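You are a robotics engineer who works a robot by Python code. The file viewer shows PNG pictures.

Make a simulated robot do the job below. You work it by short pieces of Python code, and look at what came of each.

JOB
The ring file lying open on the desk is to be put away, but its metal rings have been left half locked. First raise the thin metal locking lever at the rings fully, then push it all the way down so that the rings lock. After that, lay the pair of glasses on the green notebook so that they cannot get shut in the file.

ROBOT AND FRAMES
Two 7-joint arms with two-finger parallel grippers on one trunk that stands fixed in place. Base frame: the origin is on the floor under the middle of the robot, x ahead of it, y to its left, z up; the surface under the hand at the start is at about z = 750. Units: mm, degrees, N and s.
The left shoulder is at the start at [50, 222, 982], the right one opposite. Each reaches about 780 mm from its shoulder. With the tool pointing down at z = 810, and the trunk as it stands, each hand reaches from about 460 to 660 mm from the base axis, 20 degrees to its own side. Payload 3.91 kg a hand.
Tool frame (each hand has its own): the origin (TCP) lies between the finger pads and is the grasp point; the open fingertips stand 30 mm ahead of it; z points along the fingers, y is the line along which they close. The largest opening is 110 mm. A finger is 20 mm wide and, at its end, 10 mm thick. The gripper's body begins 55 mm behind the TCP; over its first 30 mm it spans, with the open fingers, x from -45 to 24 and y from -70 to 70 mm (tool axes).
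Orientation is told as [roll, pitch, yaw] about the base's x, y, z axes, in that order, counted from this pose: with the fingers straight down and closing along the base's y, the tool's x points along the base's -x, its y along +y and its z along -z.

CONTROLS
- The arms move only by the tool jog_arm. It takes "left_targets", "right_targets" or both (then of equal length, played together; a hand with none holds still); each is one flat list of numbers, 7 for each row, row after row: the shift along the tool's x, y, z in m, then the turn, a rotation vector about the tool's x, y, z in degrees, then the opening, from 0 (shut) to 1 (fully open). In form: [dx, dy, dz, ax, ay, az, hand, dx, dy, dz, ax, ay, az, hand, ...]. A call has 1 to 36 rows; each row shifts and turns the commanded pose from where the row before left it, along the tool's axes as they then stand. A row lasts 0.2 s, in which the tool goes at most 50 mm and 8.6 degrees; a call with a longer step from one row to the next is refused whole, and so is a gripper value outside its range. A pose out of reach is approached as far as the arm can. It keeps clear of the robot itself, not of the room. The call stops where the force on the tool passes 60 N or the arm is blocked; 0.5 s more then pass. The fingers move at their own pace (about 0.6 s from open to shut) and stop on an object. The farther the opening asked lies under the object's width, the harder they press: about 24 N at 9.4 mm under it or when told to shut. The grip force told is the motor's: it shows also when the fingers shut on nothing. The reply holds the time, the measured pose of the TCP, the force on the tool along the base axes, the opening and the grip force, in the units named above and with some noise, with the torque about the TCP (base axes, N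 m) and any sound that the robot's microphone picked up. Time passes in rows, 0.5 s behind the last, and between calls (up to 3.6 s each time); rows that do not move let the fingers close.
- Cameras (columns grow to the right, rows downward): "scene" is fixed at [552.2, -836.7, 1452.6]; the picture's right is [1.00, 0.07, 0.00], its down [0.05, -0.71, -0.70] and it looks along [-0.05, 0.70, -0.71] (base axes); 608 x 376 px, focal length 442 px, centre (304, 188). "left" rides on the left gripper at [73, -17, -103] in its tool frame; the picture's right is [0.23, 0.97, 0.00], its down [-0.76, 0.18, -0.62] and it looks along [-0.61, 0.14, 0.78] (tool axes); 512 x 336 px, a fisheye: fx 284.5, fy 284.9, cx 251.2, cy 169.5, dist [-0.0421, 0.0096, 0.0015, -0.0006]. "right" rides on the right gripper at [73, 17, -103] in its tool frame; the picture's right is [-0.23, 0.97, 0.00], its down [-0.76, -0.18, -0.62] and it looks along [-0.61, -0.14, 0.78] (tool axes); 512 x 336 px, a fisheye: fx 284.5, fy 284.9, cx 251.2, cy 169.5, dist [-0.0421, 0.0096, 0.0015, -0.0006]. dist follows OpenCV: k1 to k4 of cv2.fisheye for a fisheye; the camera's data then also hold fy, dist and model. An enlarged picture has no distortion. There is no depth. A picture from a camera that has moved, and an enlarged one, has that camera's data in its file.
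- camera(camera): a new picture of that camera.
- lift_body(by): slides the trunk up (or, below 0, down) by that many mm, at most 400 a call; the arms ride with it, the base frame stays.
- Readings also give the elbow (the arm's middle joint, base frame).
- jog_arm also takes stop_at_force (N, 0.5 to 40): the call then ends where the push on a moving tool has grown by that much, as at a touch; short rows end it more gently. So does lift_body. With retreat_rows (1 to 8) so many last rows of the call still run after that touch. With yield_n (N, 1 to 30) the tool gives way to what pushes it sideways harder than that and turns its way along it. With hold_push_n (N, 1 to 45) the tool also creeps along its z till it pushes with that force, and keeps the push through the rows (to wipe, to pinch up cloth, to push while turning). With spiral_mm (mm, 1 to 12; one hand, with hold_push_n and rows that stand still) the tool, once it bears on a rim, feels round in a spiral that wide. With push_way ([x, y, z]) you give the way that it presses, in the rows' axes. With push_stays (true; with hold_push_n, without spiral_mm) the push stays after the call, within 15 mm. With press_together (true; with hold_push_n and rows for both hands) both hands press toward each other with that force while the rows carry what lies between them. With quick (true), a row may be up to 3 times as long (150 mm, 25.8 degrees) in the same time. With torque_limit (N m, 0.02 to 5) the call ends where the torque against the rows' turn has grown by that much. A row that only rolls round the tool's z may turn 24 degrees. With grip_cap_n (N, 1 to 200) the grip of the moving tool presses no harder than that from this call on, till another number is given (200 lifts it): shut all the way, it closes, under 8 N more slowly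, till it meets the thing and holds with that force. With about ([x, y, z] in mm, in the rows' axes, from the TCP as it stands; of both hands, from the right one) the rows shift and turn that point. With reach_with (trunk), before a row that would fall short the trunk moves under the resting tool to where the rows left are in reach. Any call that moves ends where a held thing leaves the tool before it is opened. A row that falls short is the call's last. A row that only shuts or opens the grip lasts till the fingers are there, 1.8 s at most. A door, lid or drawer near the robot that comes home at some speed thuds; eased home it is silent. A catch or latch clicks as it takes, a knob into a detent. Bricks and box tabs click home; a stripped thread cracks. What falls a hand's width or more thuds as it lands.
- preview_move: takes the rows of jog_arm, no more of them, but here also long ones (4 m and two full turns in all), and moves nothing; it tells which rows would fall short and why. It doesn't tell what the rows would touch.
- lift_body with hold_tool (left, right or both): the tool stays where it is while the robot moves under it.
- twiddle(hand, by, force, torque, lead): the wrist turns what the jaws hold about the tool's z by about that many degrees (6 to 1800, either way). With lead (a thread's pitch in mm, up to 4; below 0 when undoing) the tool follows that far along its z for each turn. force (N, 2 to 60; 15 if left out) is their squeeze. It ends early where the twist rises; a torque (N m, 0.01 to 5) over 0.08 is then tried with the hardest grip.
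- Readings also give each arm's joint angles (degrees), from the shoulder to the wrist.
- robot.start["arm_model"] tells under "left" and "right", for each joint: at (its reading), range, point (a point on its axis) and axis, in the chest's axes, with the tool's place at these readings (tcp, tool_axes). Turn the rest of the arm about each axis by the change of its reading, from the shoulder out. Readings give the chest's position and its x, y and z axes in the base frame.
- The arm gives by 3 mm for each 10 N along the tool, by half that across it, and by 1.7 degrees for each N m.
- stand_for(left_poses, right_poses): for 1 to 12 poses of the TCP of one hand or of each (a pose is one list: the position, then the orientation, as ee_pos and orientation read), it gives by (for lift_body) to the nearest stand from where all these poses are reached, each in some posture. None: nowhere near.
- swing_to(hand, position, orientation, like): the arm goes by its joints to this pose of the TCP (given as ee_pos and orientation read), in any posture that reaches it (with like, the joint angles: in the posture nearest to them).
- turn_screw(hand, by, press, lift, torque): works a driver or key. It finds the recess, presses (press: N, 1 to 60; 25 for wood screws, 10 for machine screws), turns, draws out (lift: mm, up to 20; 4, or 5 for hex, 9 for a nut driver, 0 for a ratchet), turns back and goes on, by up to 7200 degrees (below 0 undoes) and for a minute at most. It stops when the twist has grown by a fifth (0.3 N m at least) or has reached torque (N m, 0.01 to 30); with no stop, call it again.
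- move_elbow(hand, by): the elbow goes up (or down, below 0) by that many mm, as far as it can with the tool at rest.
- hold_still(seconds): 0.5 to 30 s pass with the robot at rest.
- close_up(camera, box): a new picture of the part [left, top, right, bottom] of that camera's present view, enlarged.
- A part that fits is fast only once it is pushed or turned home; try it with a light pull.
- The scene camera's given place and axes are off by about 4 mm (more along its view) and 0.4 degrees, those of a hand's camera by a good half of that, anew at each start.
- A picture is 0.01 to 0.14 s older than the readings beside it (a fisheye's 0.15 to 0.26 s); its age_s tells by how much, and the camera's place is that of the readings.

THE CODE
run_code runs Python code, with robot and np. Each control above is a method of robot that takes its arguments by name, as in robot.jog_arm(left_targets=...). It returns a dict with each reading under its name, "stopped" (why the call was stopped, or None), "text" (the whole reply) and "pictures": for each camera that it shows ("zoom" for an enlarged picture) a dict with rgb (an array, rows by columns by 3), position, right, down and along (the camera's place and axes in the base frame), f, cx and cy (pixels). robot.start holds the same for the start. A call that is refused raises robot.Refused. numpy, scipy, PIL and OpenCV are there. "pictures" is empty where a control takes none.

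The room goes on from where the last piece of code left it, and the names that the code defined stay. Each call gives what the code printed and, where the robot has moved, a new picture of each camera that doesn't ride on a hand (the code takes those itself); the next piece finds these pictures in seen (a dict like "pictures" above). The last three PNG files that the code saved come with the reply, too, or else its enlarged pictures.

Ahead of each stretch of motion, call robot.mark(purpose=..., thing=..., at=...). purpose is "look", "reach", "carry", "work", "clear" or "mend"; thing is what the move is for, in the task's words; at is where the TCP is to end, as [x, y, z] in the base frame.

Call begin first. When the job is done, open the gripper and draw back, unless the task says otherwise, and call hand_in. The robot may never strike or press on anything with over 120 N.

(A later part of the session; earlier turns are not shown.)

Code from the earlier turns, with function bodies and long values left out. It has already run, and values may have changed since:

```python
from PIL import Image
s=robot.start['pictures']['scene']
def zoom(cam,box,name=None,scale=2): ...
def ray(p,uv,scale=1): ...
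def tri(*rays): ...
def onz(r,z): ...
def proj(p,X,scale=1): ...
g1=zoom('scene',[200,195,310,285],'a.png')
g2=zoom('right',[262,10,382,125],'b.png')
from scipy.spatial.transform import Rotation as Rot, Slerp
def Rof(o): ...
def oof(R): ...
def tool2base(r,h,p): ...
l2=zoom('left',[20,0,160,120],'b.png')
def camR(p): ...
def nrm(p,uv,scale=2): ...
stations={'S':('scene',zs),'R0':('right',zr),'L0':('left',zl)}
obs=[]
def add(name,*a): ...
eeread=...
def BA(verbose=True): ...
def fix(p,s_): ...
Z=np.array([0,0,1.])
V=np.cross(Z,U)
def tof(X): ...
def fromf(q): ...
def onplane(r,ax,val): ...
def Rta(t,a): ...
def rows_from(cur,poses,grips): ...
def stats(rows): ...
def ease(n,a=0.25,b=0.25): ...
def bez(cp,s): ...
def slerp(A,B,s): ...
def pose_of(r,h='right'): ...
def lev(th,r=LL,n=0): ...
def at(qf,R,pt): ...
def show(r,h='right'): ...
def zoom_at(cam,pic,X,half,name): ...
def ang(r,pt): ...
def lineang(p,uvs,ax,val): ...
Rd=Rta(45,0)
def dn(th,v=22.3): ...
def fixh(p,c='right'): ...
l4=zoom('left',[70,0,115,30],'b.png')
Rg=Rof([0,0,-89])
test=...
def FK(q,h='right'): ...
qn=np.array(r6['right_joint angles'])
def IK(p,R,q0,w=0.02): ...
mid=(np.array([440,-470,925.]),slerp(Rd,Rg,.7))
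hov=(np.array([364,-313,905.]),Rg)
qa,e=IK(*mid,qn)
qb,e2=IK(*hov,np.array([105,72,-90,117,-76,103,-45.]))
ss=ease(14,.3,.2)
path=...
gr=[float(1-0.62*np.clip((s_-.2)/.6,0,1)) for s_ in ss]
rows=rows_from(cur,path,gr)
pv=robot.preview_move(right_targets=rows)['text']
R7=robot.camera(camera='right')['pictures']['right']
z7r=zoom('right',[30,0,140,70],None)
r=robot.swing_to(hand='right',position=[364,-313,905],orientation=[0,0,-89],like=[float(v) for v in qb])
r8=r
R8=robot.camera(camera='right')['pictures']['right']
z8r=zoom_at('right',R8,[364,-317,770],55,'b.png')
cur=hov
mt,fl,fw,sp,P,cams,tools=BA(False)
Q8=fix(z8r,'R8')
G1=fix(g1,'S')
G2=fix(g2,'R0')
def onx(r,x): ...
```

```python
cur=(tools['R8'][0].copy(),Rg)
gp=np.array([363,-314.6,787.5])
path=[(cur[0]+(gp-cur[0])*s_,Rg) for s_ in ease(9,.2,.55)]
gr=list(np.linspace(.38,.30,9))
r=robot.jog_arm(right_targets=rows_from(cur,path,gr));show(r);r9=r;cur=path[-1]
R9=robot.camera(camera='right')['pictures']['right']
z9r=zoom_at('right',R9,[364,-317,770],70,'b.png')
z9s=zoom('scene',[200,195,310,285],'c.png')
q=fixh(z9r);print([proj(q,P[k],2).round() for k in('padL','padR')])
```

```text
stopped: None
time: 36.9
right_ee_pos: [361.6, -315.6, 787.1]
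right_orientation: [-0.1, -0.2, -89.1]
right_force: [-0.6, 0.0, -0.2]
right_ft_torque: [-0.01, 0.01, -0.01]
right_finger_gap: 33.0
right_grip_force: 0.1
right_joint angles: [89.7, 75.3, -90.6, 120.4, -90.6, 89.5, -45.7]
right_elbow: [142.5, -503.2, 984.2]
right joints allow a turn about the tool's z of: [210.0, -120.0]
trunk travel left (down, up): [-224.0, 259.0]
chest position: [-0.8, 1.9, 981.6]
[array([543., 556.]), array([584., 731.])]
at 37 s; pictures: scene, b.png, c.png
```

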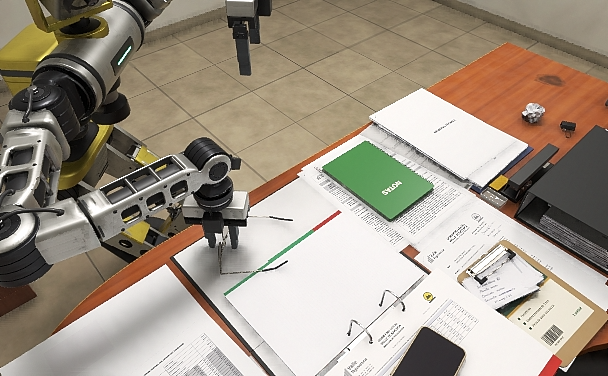

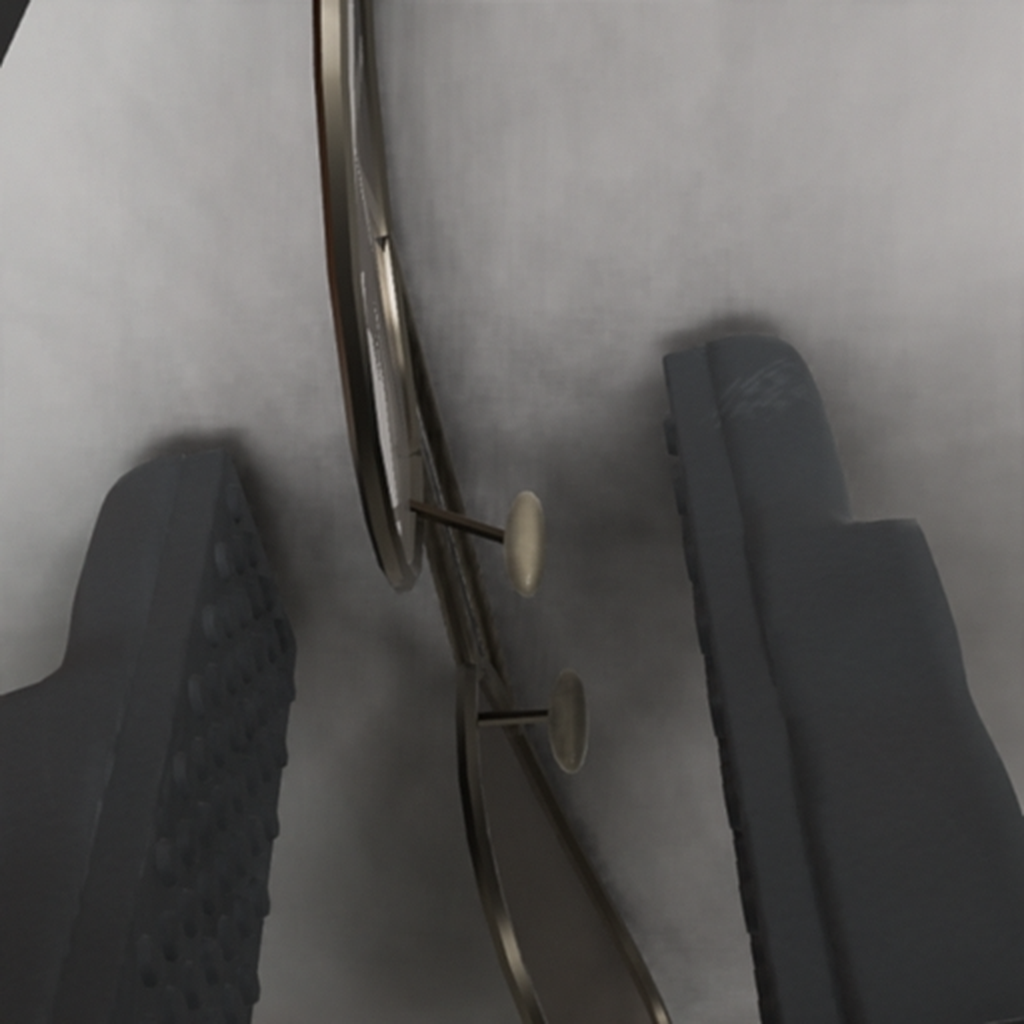

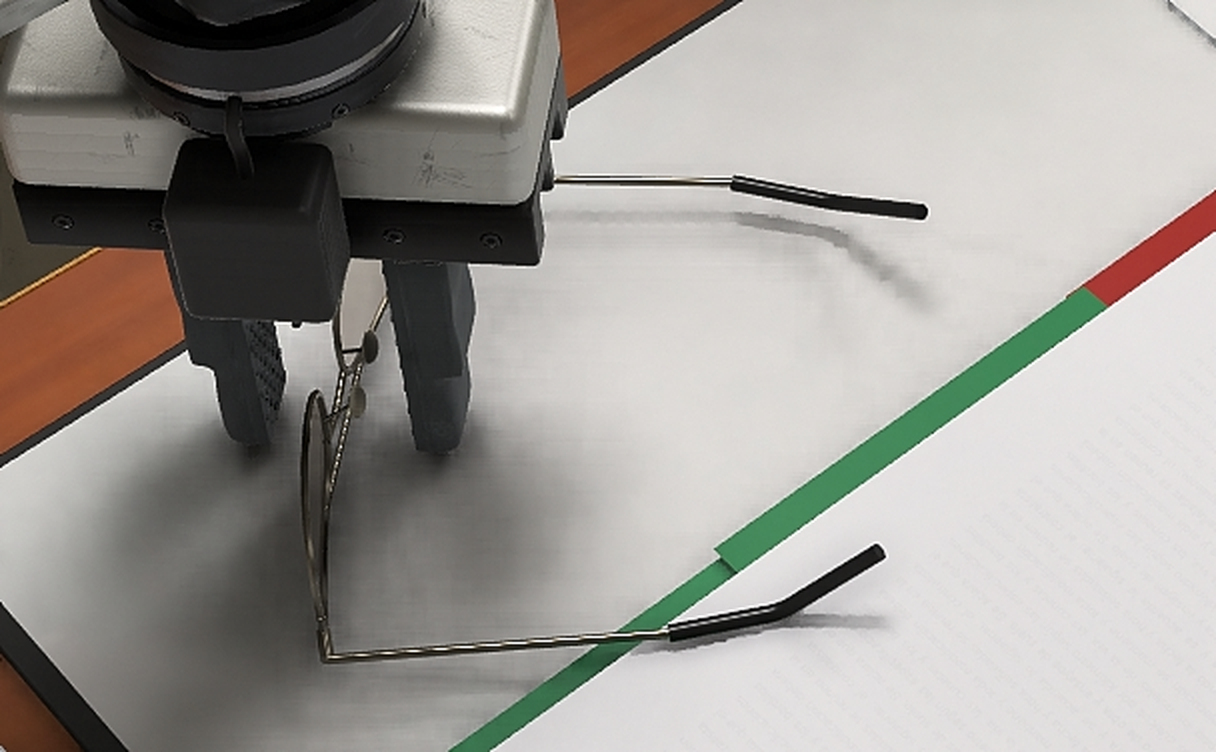

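```python
r=robot.jog_arm(right_targets=[0,0,0,0,0,0,0.0],grip_cap_n=7);show(r);r10=r
z10r=zoom_at('right',R9,[364,-317,770],70,'b.png')
z10s=zoom('scene',[200,195,310,285],'c.png')
```

```text
stopped: None
time: 38.8
right_ee_pos: [361.7, -315.6, 787.0]
right_orientation: [-0.1, -0.2, -89.1]
right_force: [0.3, -0.2, -0.7]
right_mean force: [0.04, 0.12, -0.1]
right_ft_torque: [0.02, 0.01, 0.02]
right_finger_gap: 3.4
right_grip_force: 12.3
right_joint angles: [89.7, 75.3, -90.6, 120.4, -90.6, 89.5, -45.7]
right_elbow: [144.5, -502.9, 981.7]
right joints allow a turn about the tool's z of: [210.0, -120.0]
trunk travel left (down, up): [-224.0, 259.0]
chest position: [-0.8, 1.9, 981.5]
at 39 s; pictures: scene, b.png, c.png
```

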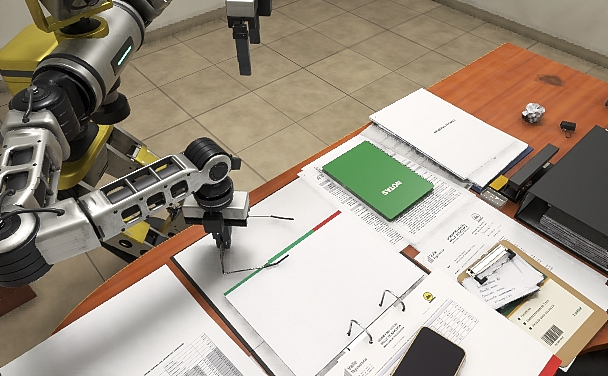

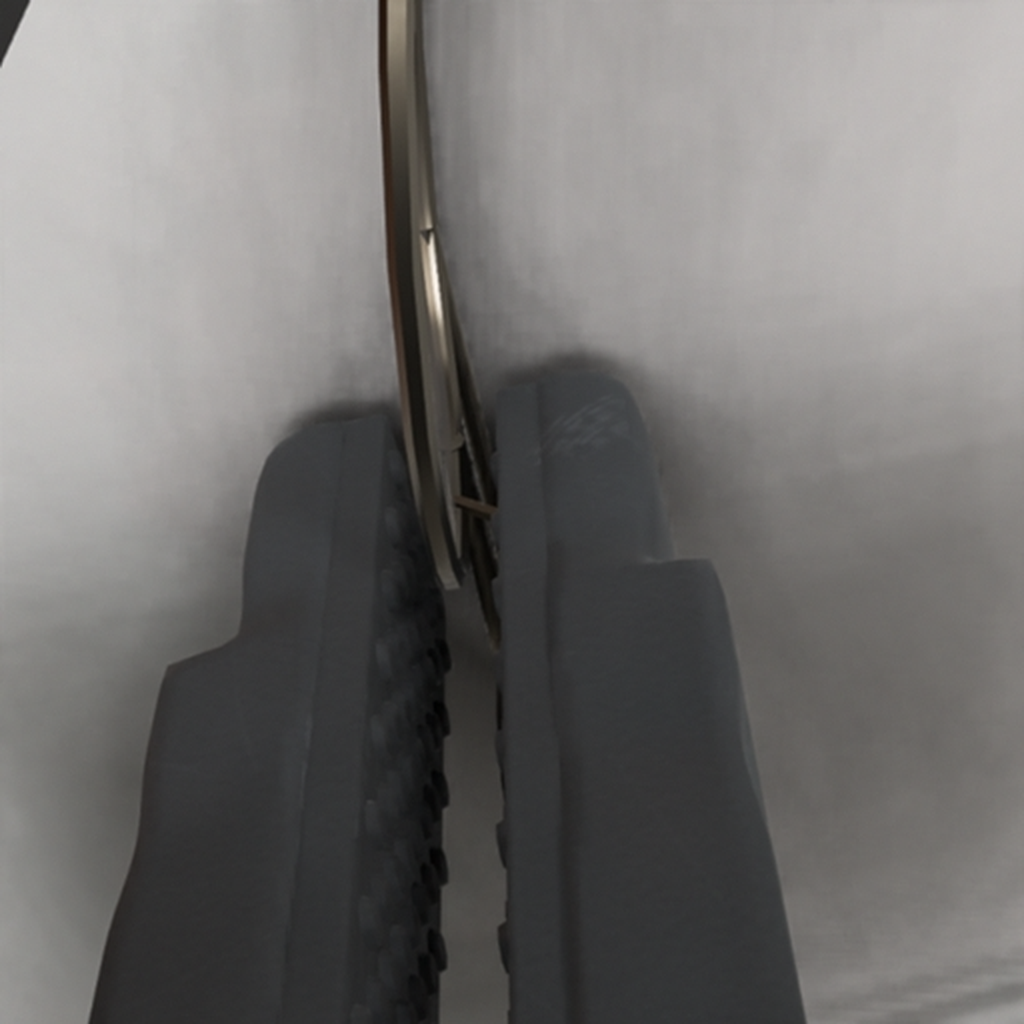

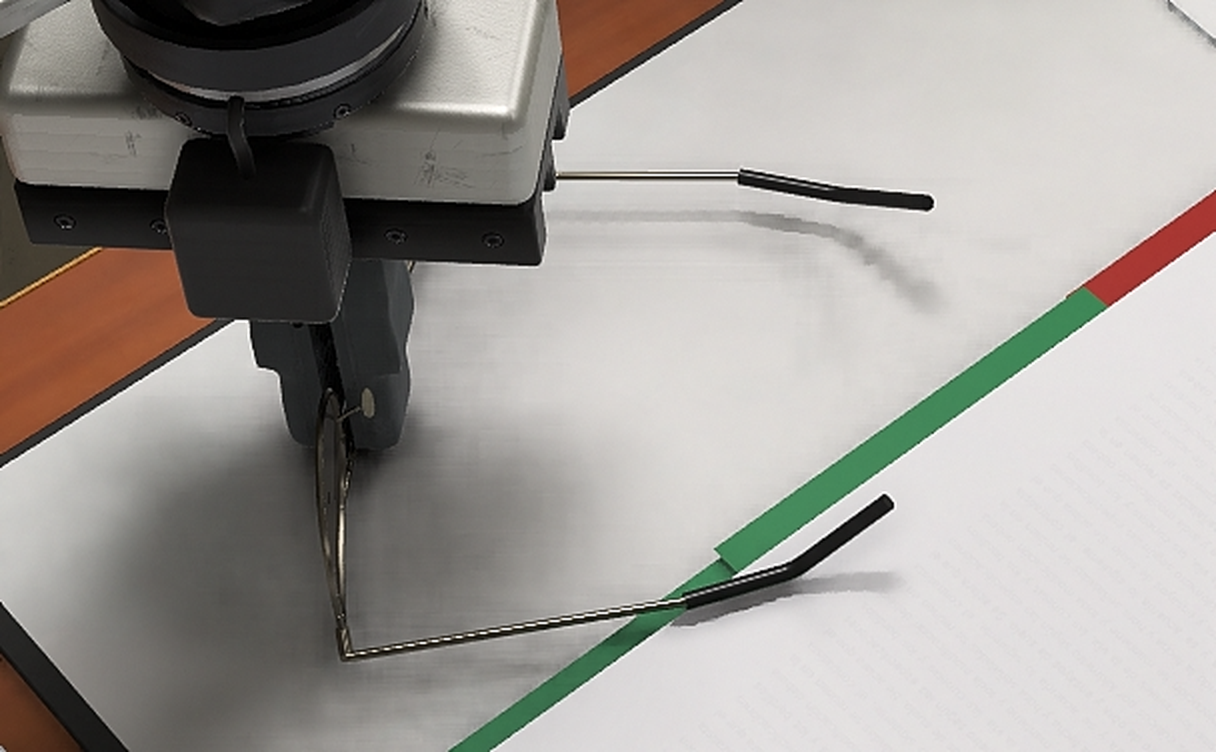

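```python
nbC=(P['nb2']+P['nb3'])/2;a_=P['nb3']-P['nb1'];a_[2]=0;a_/=np.linalg.norm(a_);b_=np.cross(Z,a_)
cur=(pose_of(r10)[0],Rg)
Rp=Rot.from_rotvec(np.radians(2.5)*b_).as_matrix()@Rof([0,0,-46])
pl=nbC-61.5*a_+15*b_;pl[2]=801.0
ab=pl+[0,0,16]
ss=ease(18,.25,.3)
path=[(bez([cur[0],cur[0]+[0,0,85],ab+[-30,-20,55],ab],s_),slerp(Rg,Rp,np.clip((s_-.12)/.8,0,1))) for s_ in ss]
rows=rows_from(cur,path,0.0);print(pl,stats(rows));pv=robot.preview_move(right_targets=rows_from(cur,path+[(pl,Rp)],0.0))['text'];print(pv)
assert 'every row' in pv
robot.mark(purpose='carry',thing='pair of glasses',at=[float(v) for v in pl])
r=robot.jog_arm(right_targets=rows);show(r);r11=r;cur=path[-1]
R11=robot.camera(camera='right')['pictures']['right']
Image.fromarray(R11['rgb']).resize((1024,672),Image.LANCZOS).save('a.png')
z11r=zoom_at('right',R9,[364,-317,770],70,'b.png')
z11s=zoom('scene',[300,125,470,235],'c.png')
```

```text
[ 615.68434146 -140.63792574  801.        ] (18, np.float64(33.3), np.float64(4.1))
every row is in reach
stopped: None
time: 42.8
right_ee_pos: [617.4, -140.7, 818.0]
right_orientation: [-2.6, 0.4, -46.1]
right_force: [0.3, 0.8, 0.1]
right_ft_torque: [-0.01, -0.01, 0.02]
right_finger_gap: 3.4
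right_grip_force: 7.4
right_joint angles: [92.8, 3.4, -91.1, 24.5, -88.8, 94.7, -112.9]
right_elbow: [346.9, -215.1, 993.8]
right joints allow a turn about the tool's z of: [280.0, -60.0]
trunk travel left (down, up): [-224.0, 259.0]
chest position: [-0.8, 2.0, 981.9]
at 43 s; pictures: scene, a.png, b.png, c.png
```

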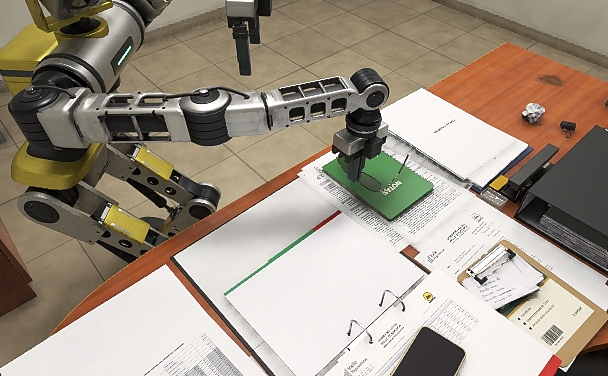

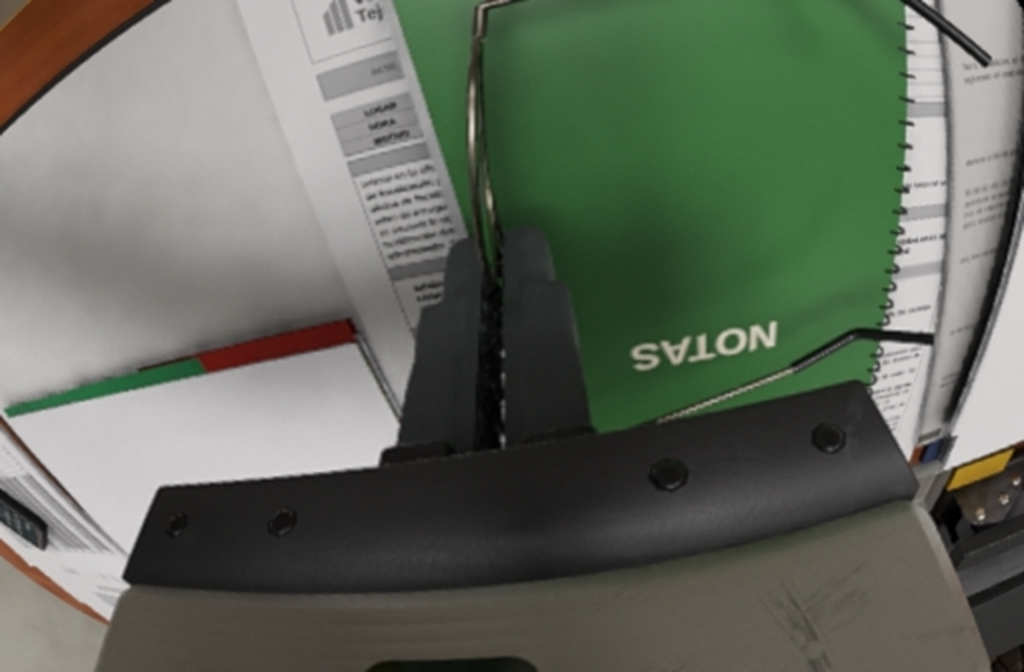

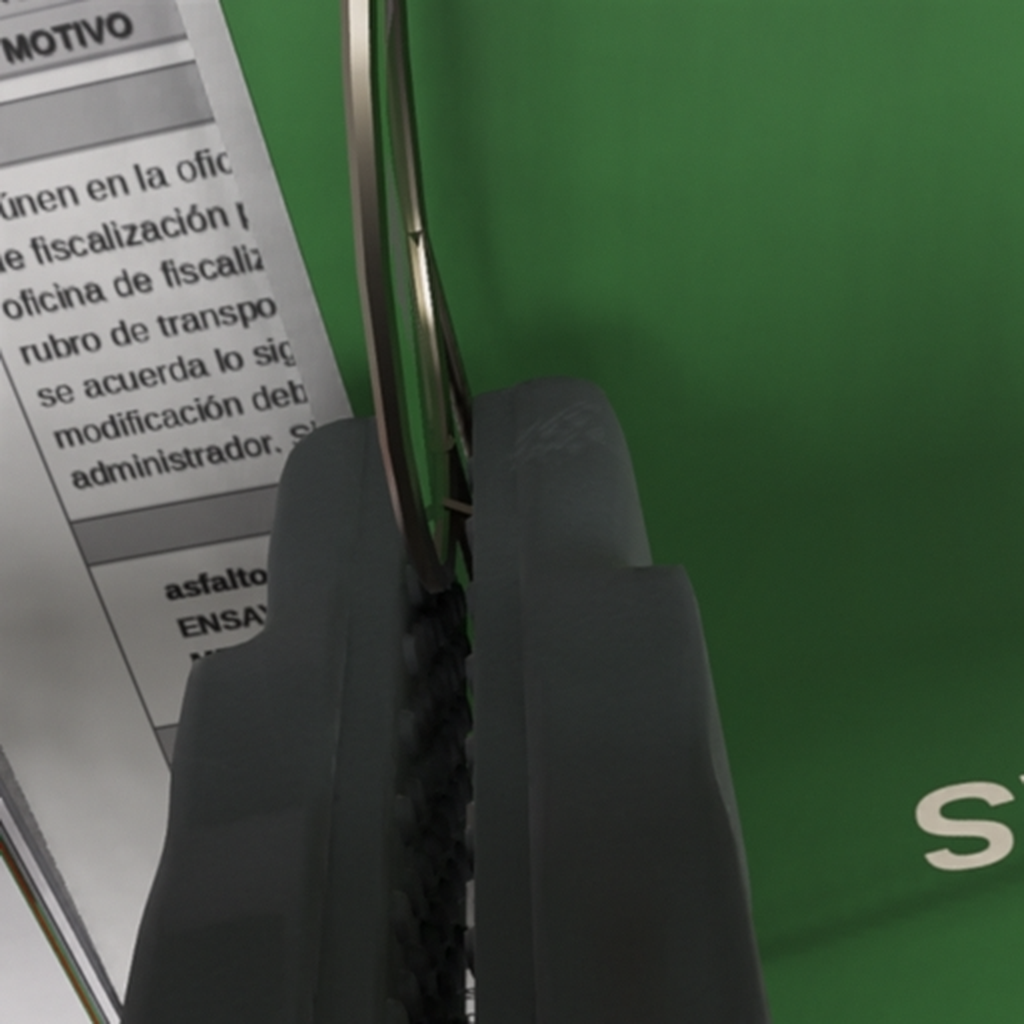

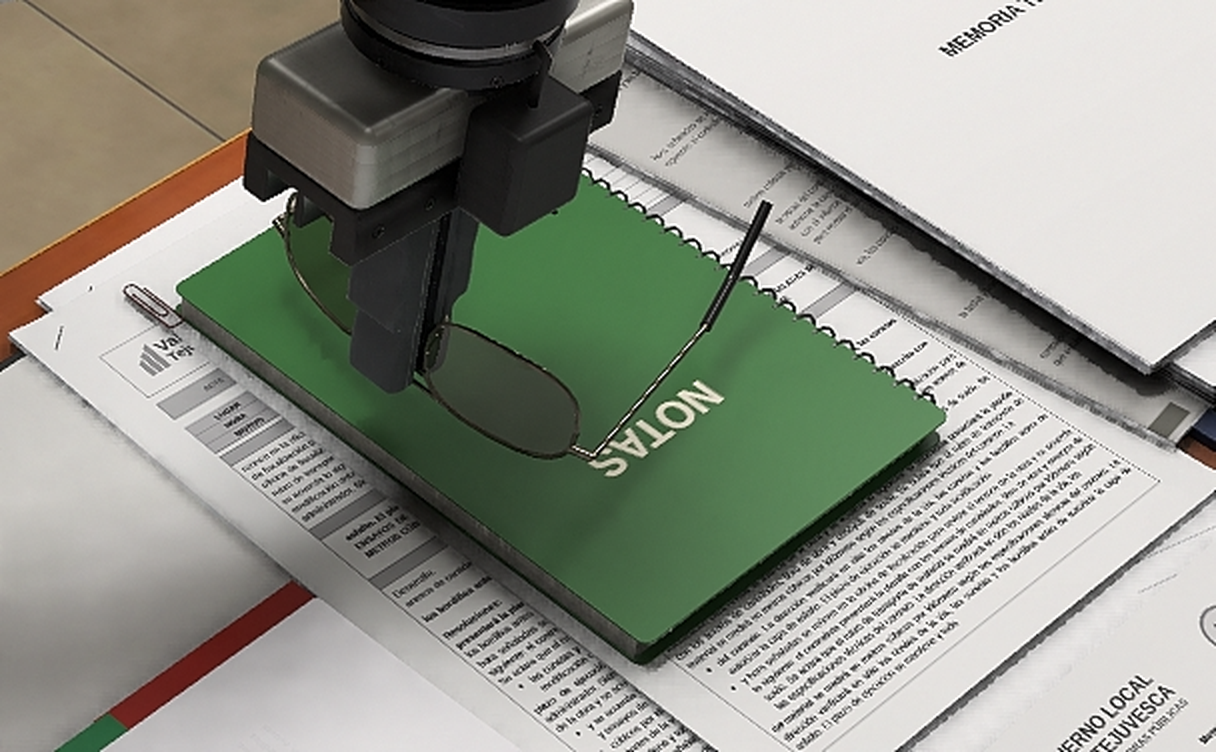

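```python
Sx_=fix(z11s,'S');Q=fixh(R11);Q['position']=Q['position']-[0,1,0]
def nbf(X): d=np.array(X)-nbC;return np.round([d@a_,d@b_,X[2]],1)
for k,u1,u2 in [('endR',(766,203),(933,339)),('sleeveR',(709,328),(793,370)),('bendR',(735,278),(859,333))]:
    X=tri(ray(Sx_,u1,2),ray(Q,u2,2));print(k,nbf(X[0]),X[1])
print('endL',nbf(onz(ray(Q,(987,62),2),806)),'tcp',nbf(r11['right_ee_pos']),'front bottom',nbf(tool2base(r11,'right',[0,0,34])))
print('nb edge',[nbf(onz(ray(Q,uv,2),766.5)) for uv in [(397,10),(465,232),(905,100),(885,330)]])
l5=zoom('left',[100,70,280,230],'a.png')
```

```text
endR [ 68.7 -24.6 807.8] [0.3, 0.3]
sleeveR [ 23.9 -41.3 791.5] [0.2, 0.2]
bendR [ 48.7 -31.4 791.1] [0.5, 0.5]
endL [ 75.7  61.8 806. ] tcp [-60.3  13.7 818. ] front bottom [-61.9  14.  784. ]
nb edge [array([-72.3,  87.1, 766.5]), array([-73.4,  16. , 766.5]), array([ 74.9,  38.6, 766.5]), array([ 77. , -55.1, 766.5])]
at 43 s; pictures: a.png
```

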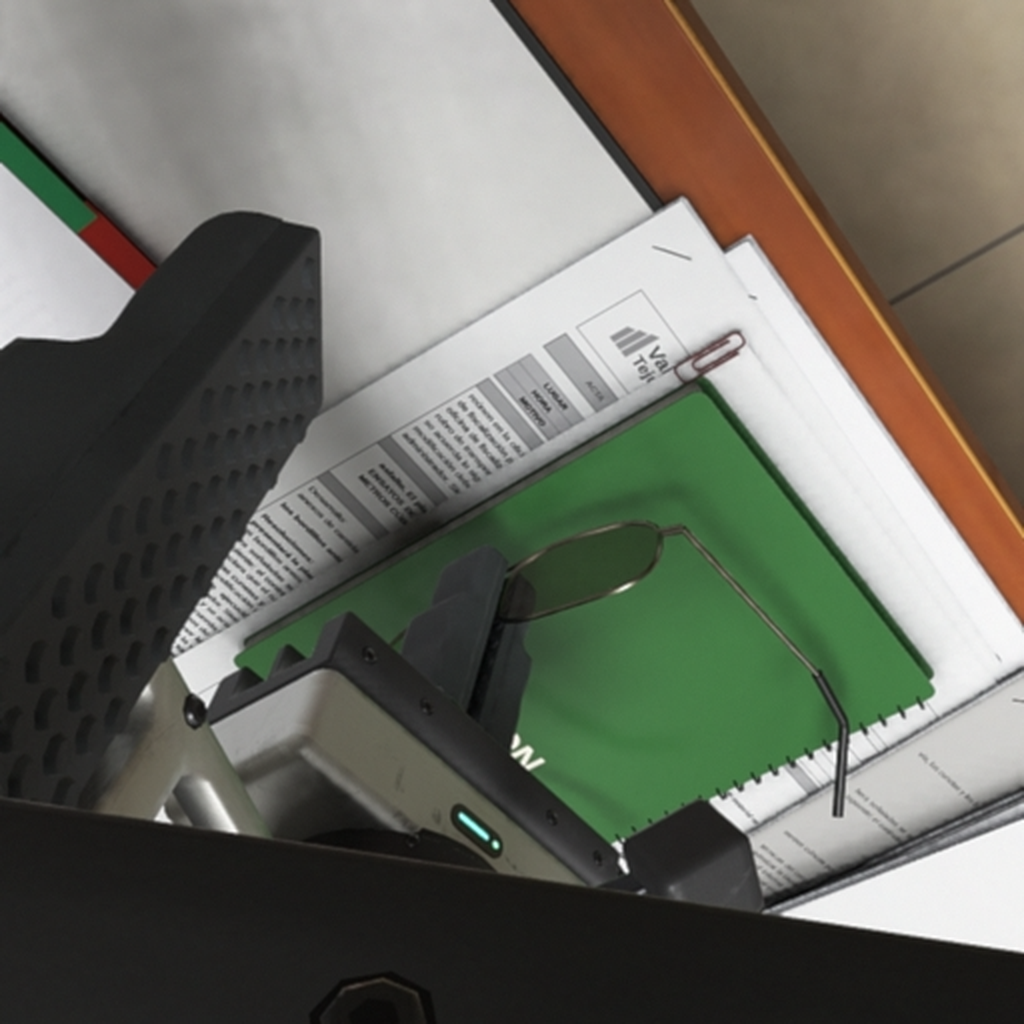

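```python
dz=[3,7,10.5,13,14.6,15.8,16.8,17.6]
path=[(cur[0]-2.5*a_*min(1,d/12)-[0,0,d],Rp) for d in dz]
r=robot.jog_arm(right_targets=rows_from(cur,path,0.0),stop_at_force=2.5);show(r);r12=r;cur=path[-1]
z12r=zoom_at('right',R9,[364,-317,770],70,'b.png')
z12s=zoom('scene',[320,140,440,220],'c.png')
l6=zoom('left',[150,100,260,210],'a.png')
```

```text
stopped: stopped in row 8 (right hand): the force on the tool changed by as much as was asked; the commanded pose now lies on the row's line, as far along as the tool got
time: 45.2
right_ee_pos: [614.2, -142.8, 802.1]
right_orientation: [-2.6, 0.3, -46.1]
right_force: [-0.5, 0.4, 0.1]
right_ft_torque: [0.0, 0.01, -0.01]
right_finger_gap: 3.4
right_grip_force: 7.5
right_joint angles: [91.3, 5.5, -91.3, 28.6, -89.1, 93.0, -111.0]
right_elbow: [350.1, -231.9, 987.9]
right joints allow a turn about the tool's z of: [280.0, -60.0]
trunk travel left (down, up): [-224.0, 259.0]
chest position: [-0.8, 1.9, 981.9]
stopped in row 8 (right hand): the force on the tool changed by as much as was asked; the commanded pose now lies on the row's line, as far along as the tool got
at 45 s; pictures: scene, b.png, c.png, a.png
```

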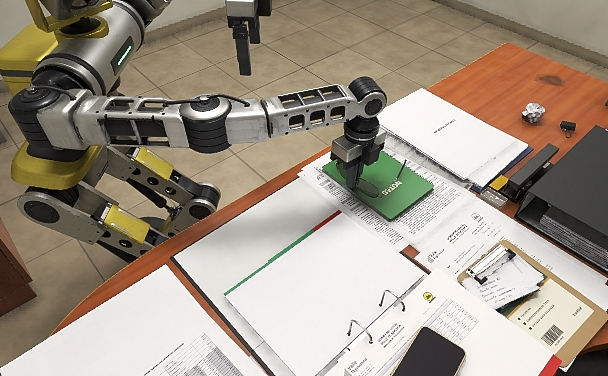

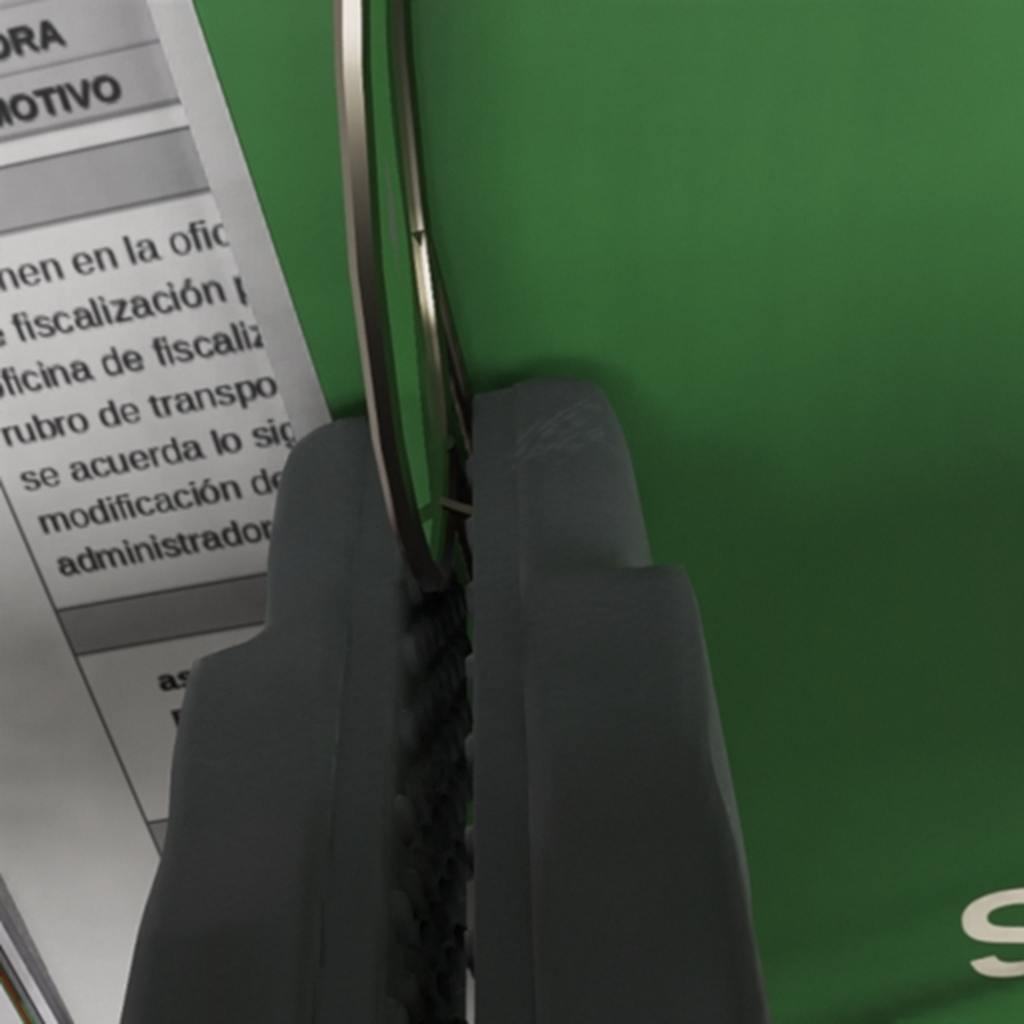

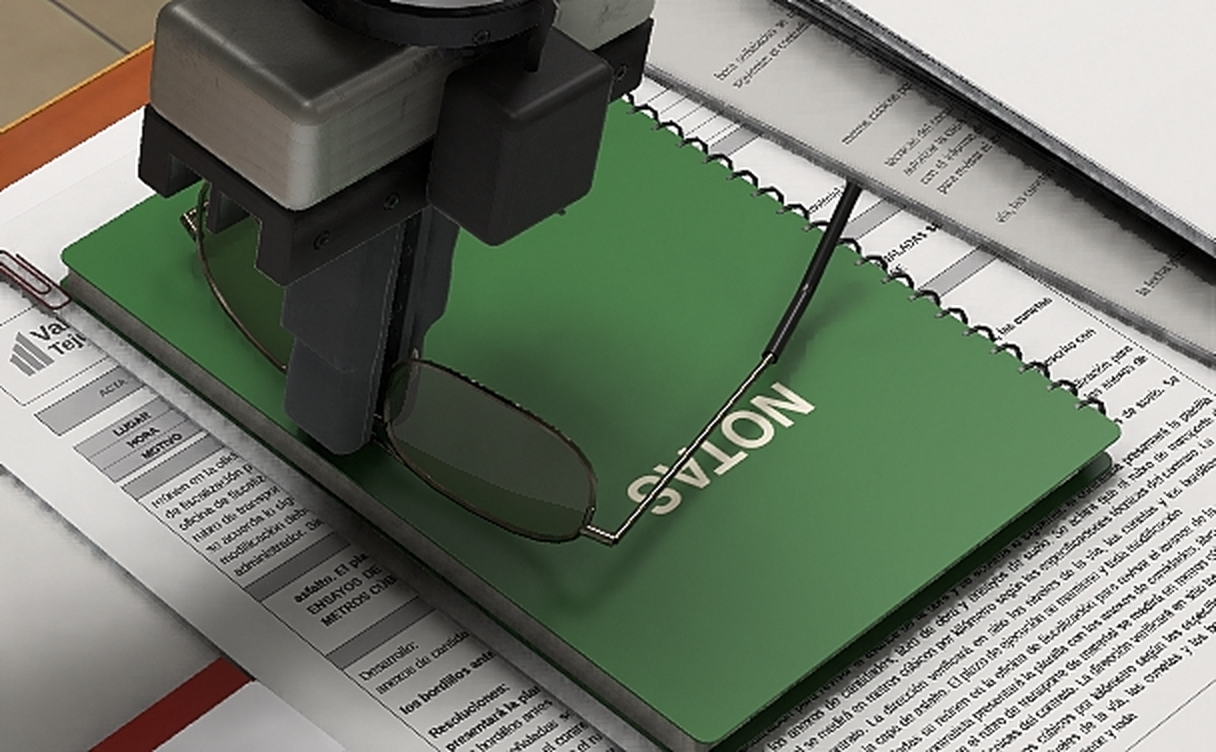

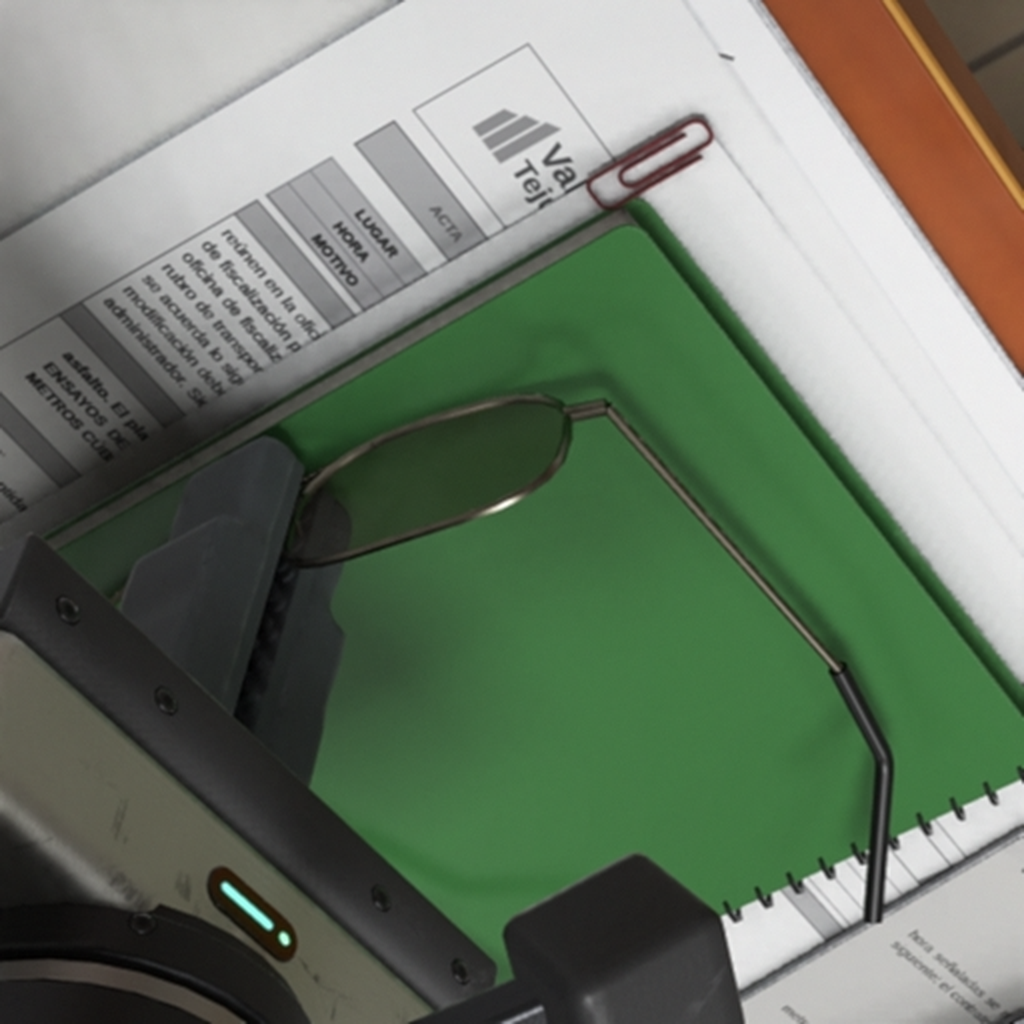

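```python
cur=(pose_of(r12)[0],Rp)
end=np.array([535,-255,915.])
ss=ease(12,.3,.3)
path=[(bez([cur[0],cur[0]+[0,0,70],cur[0]+[-3,-5,115],end],s_),Rp) for s_ in ss]
gr=[float(0.33+0.67*np.clip((p[2]-cur[0][2]-25)/80,0,1)) for p,_ in path]
print([(p-cur[0]).round().tolist() for p,_ in path])
rows=rows_from(cur,path,gr);print(stats(rows));pv=robot.preview_move(right_targets=rows)['text'];print(pv)
assert 'every row' in pv
robot.mark(purpose='clear',thing='pair of glasses',at=[float(v) for v in end])
r=robot.jog_arm(right_targets=[0,0,0,0,0,0,0.12, 0,0,0,0,0,0,0.33]+rows);show(r);r13=r
z13s=zoom('scene',[300,125,470,235],'c.png')
l7=zoom('left',[100,70,280,230],'a.png')
z13b=zoom('scene',[305,275,425,365],'b.png')
```

```text
[[-0.0, -0.0, 3.0], [-0.0, -0.0, 13.0], [-0.0, -1.0, 29.0], [-2.0, -3.0, 50.0], [-5.0, -8.0, 68.0], [-11.0, -16.0, 83.0], [-20.0, -29.0, 96.0], [-33.0, -47.0, 105.0], [-50.0, -71.0, 111.0], [-65.0, -92.0, 113.0], [-75.0, -107.0, 113.0], [-79.0, -112.0, 113.0]]
(12, np.float64(29.9), np.float64(0.0))
every row is in reach
stopped: None
time: 48.6
right_ee_pos: [534.7, -254.5, 913.5]
right_orientation: [-2.3, 0.0, -46.1]
right_force: [0.6, 0.4, -0.1]
right_ft_torque: [-0.01, -0.02, 0.01]
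right_finger_gap: 109.8
right_grip_force: 0.1
right_joint angles: [102.5, 36.8, -87.2, 68.8, -84.8, 105.4, -101.2]
right_elbow: [293.4, -387.8, 1035.5]
right joints allow a turn about the tool's z of: [270.0, -70.0]
trunk travel left (down, up): [-224.0, 259.0]
chest position: [-0.8, 1.9, 981.9]
at 49 s; pictures: scene, c.png, a.png, b.png
```

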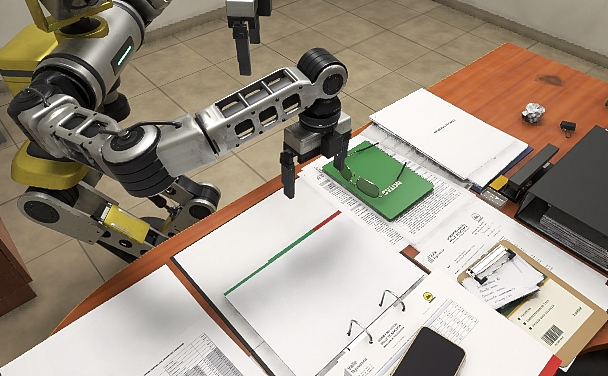

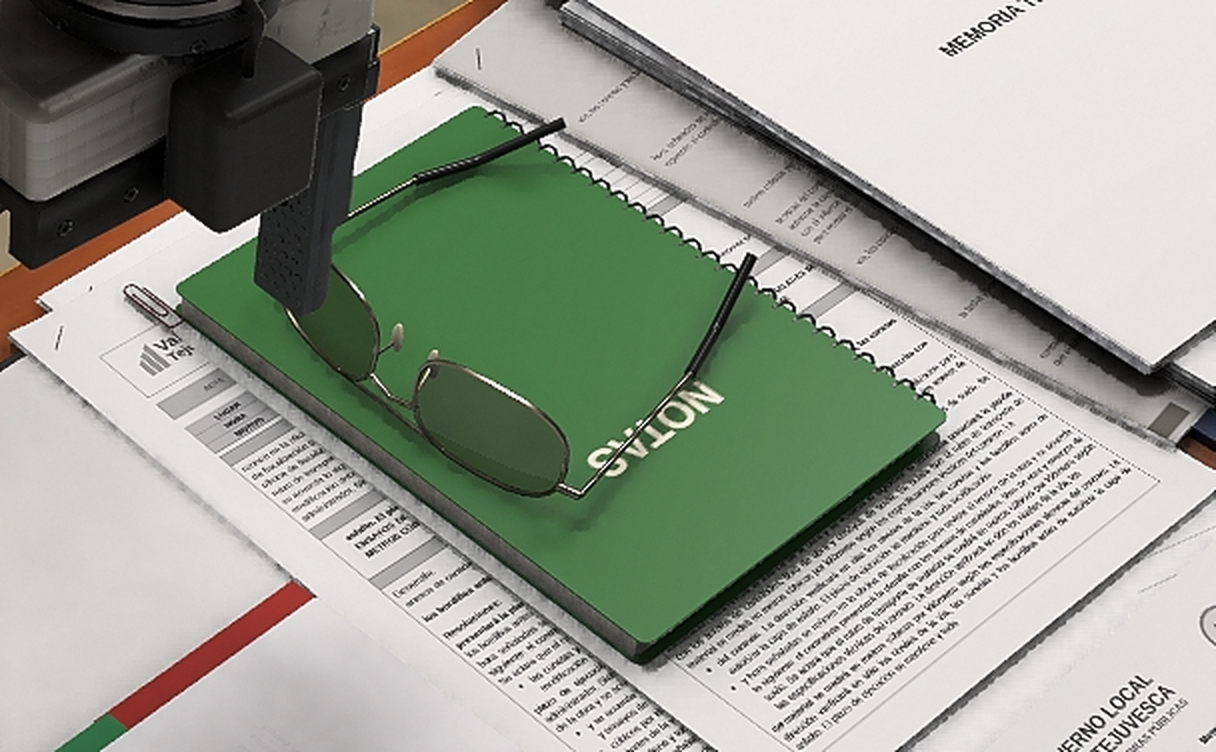

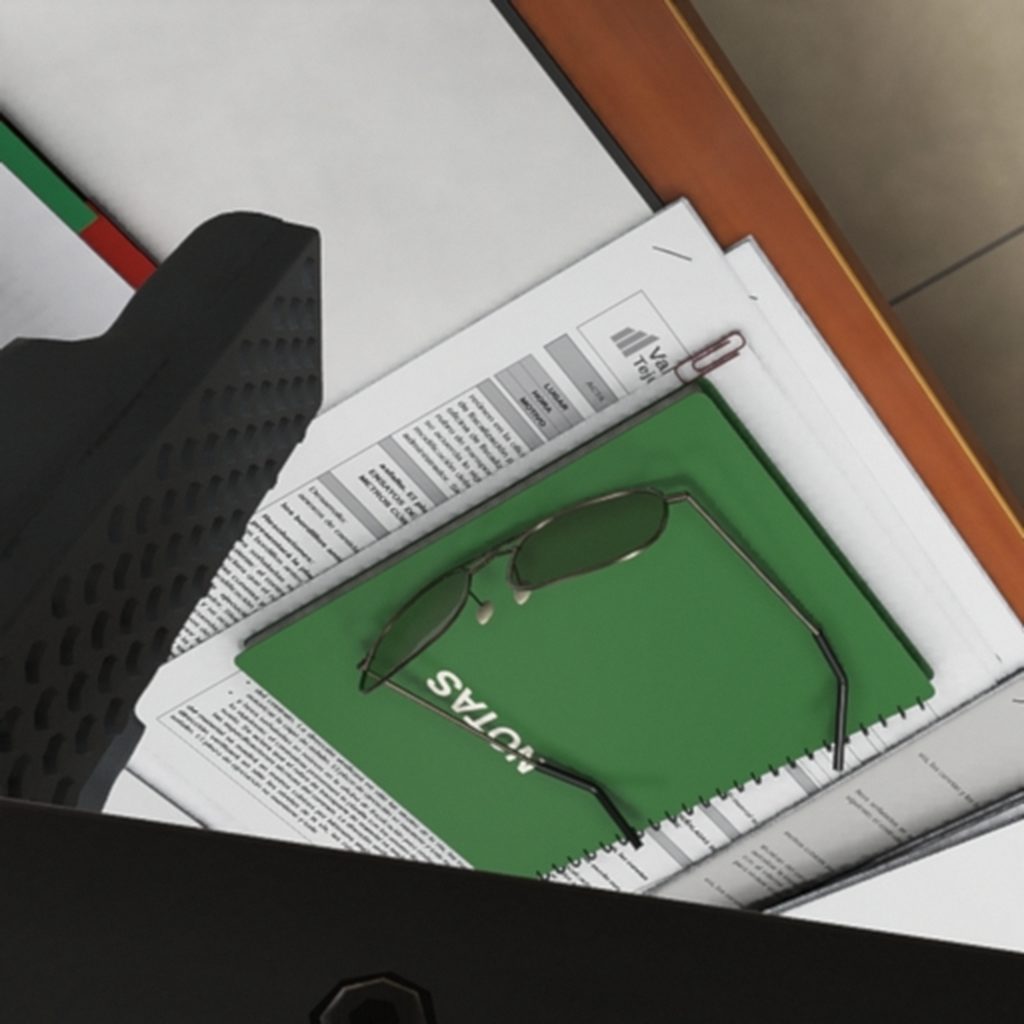

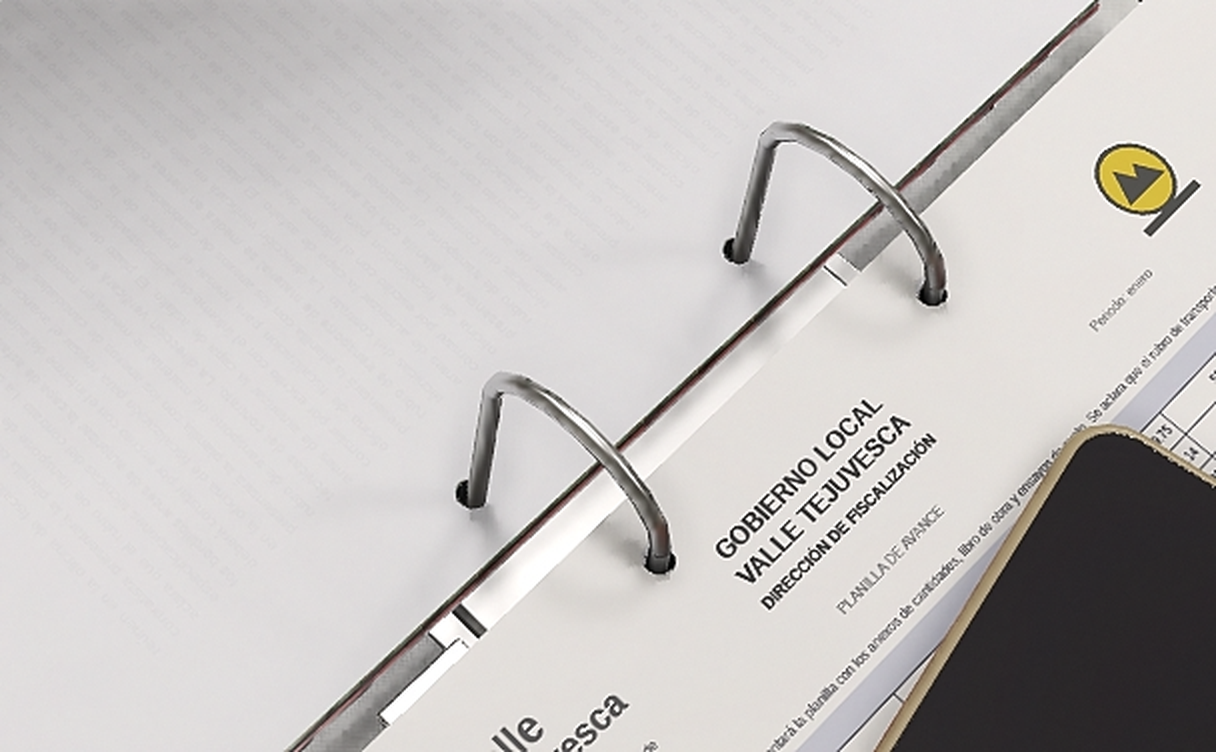

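Request:
hand_in()

```text
Handed in.
```

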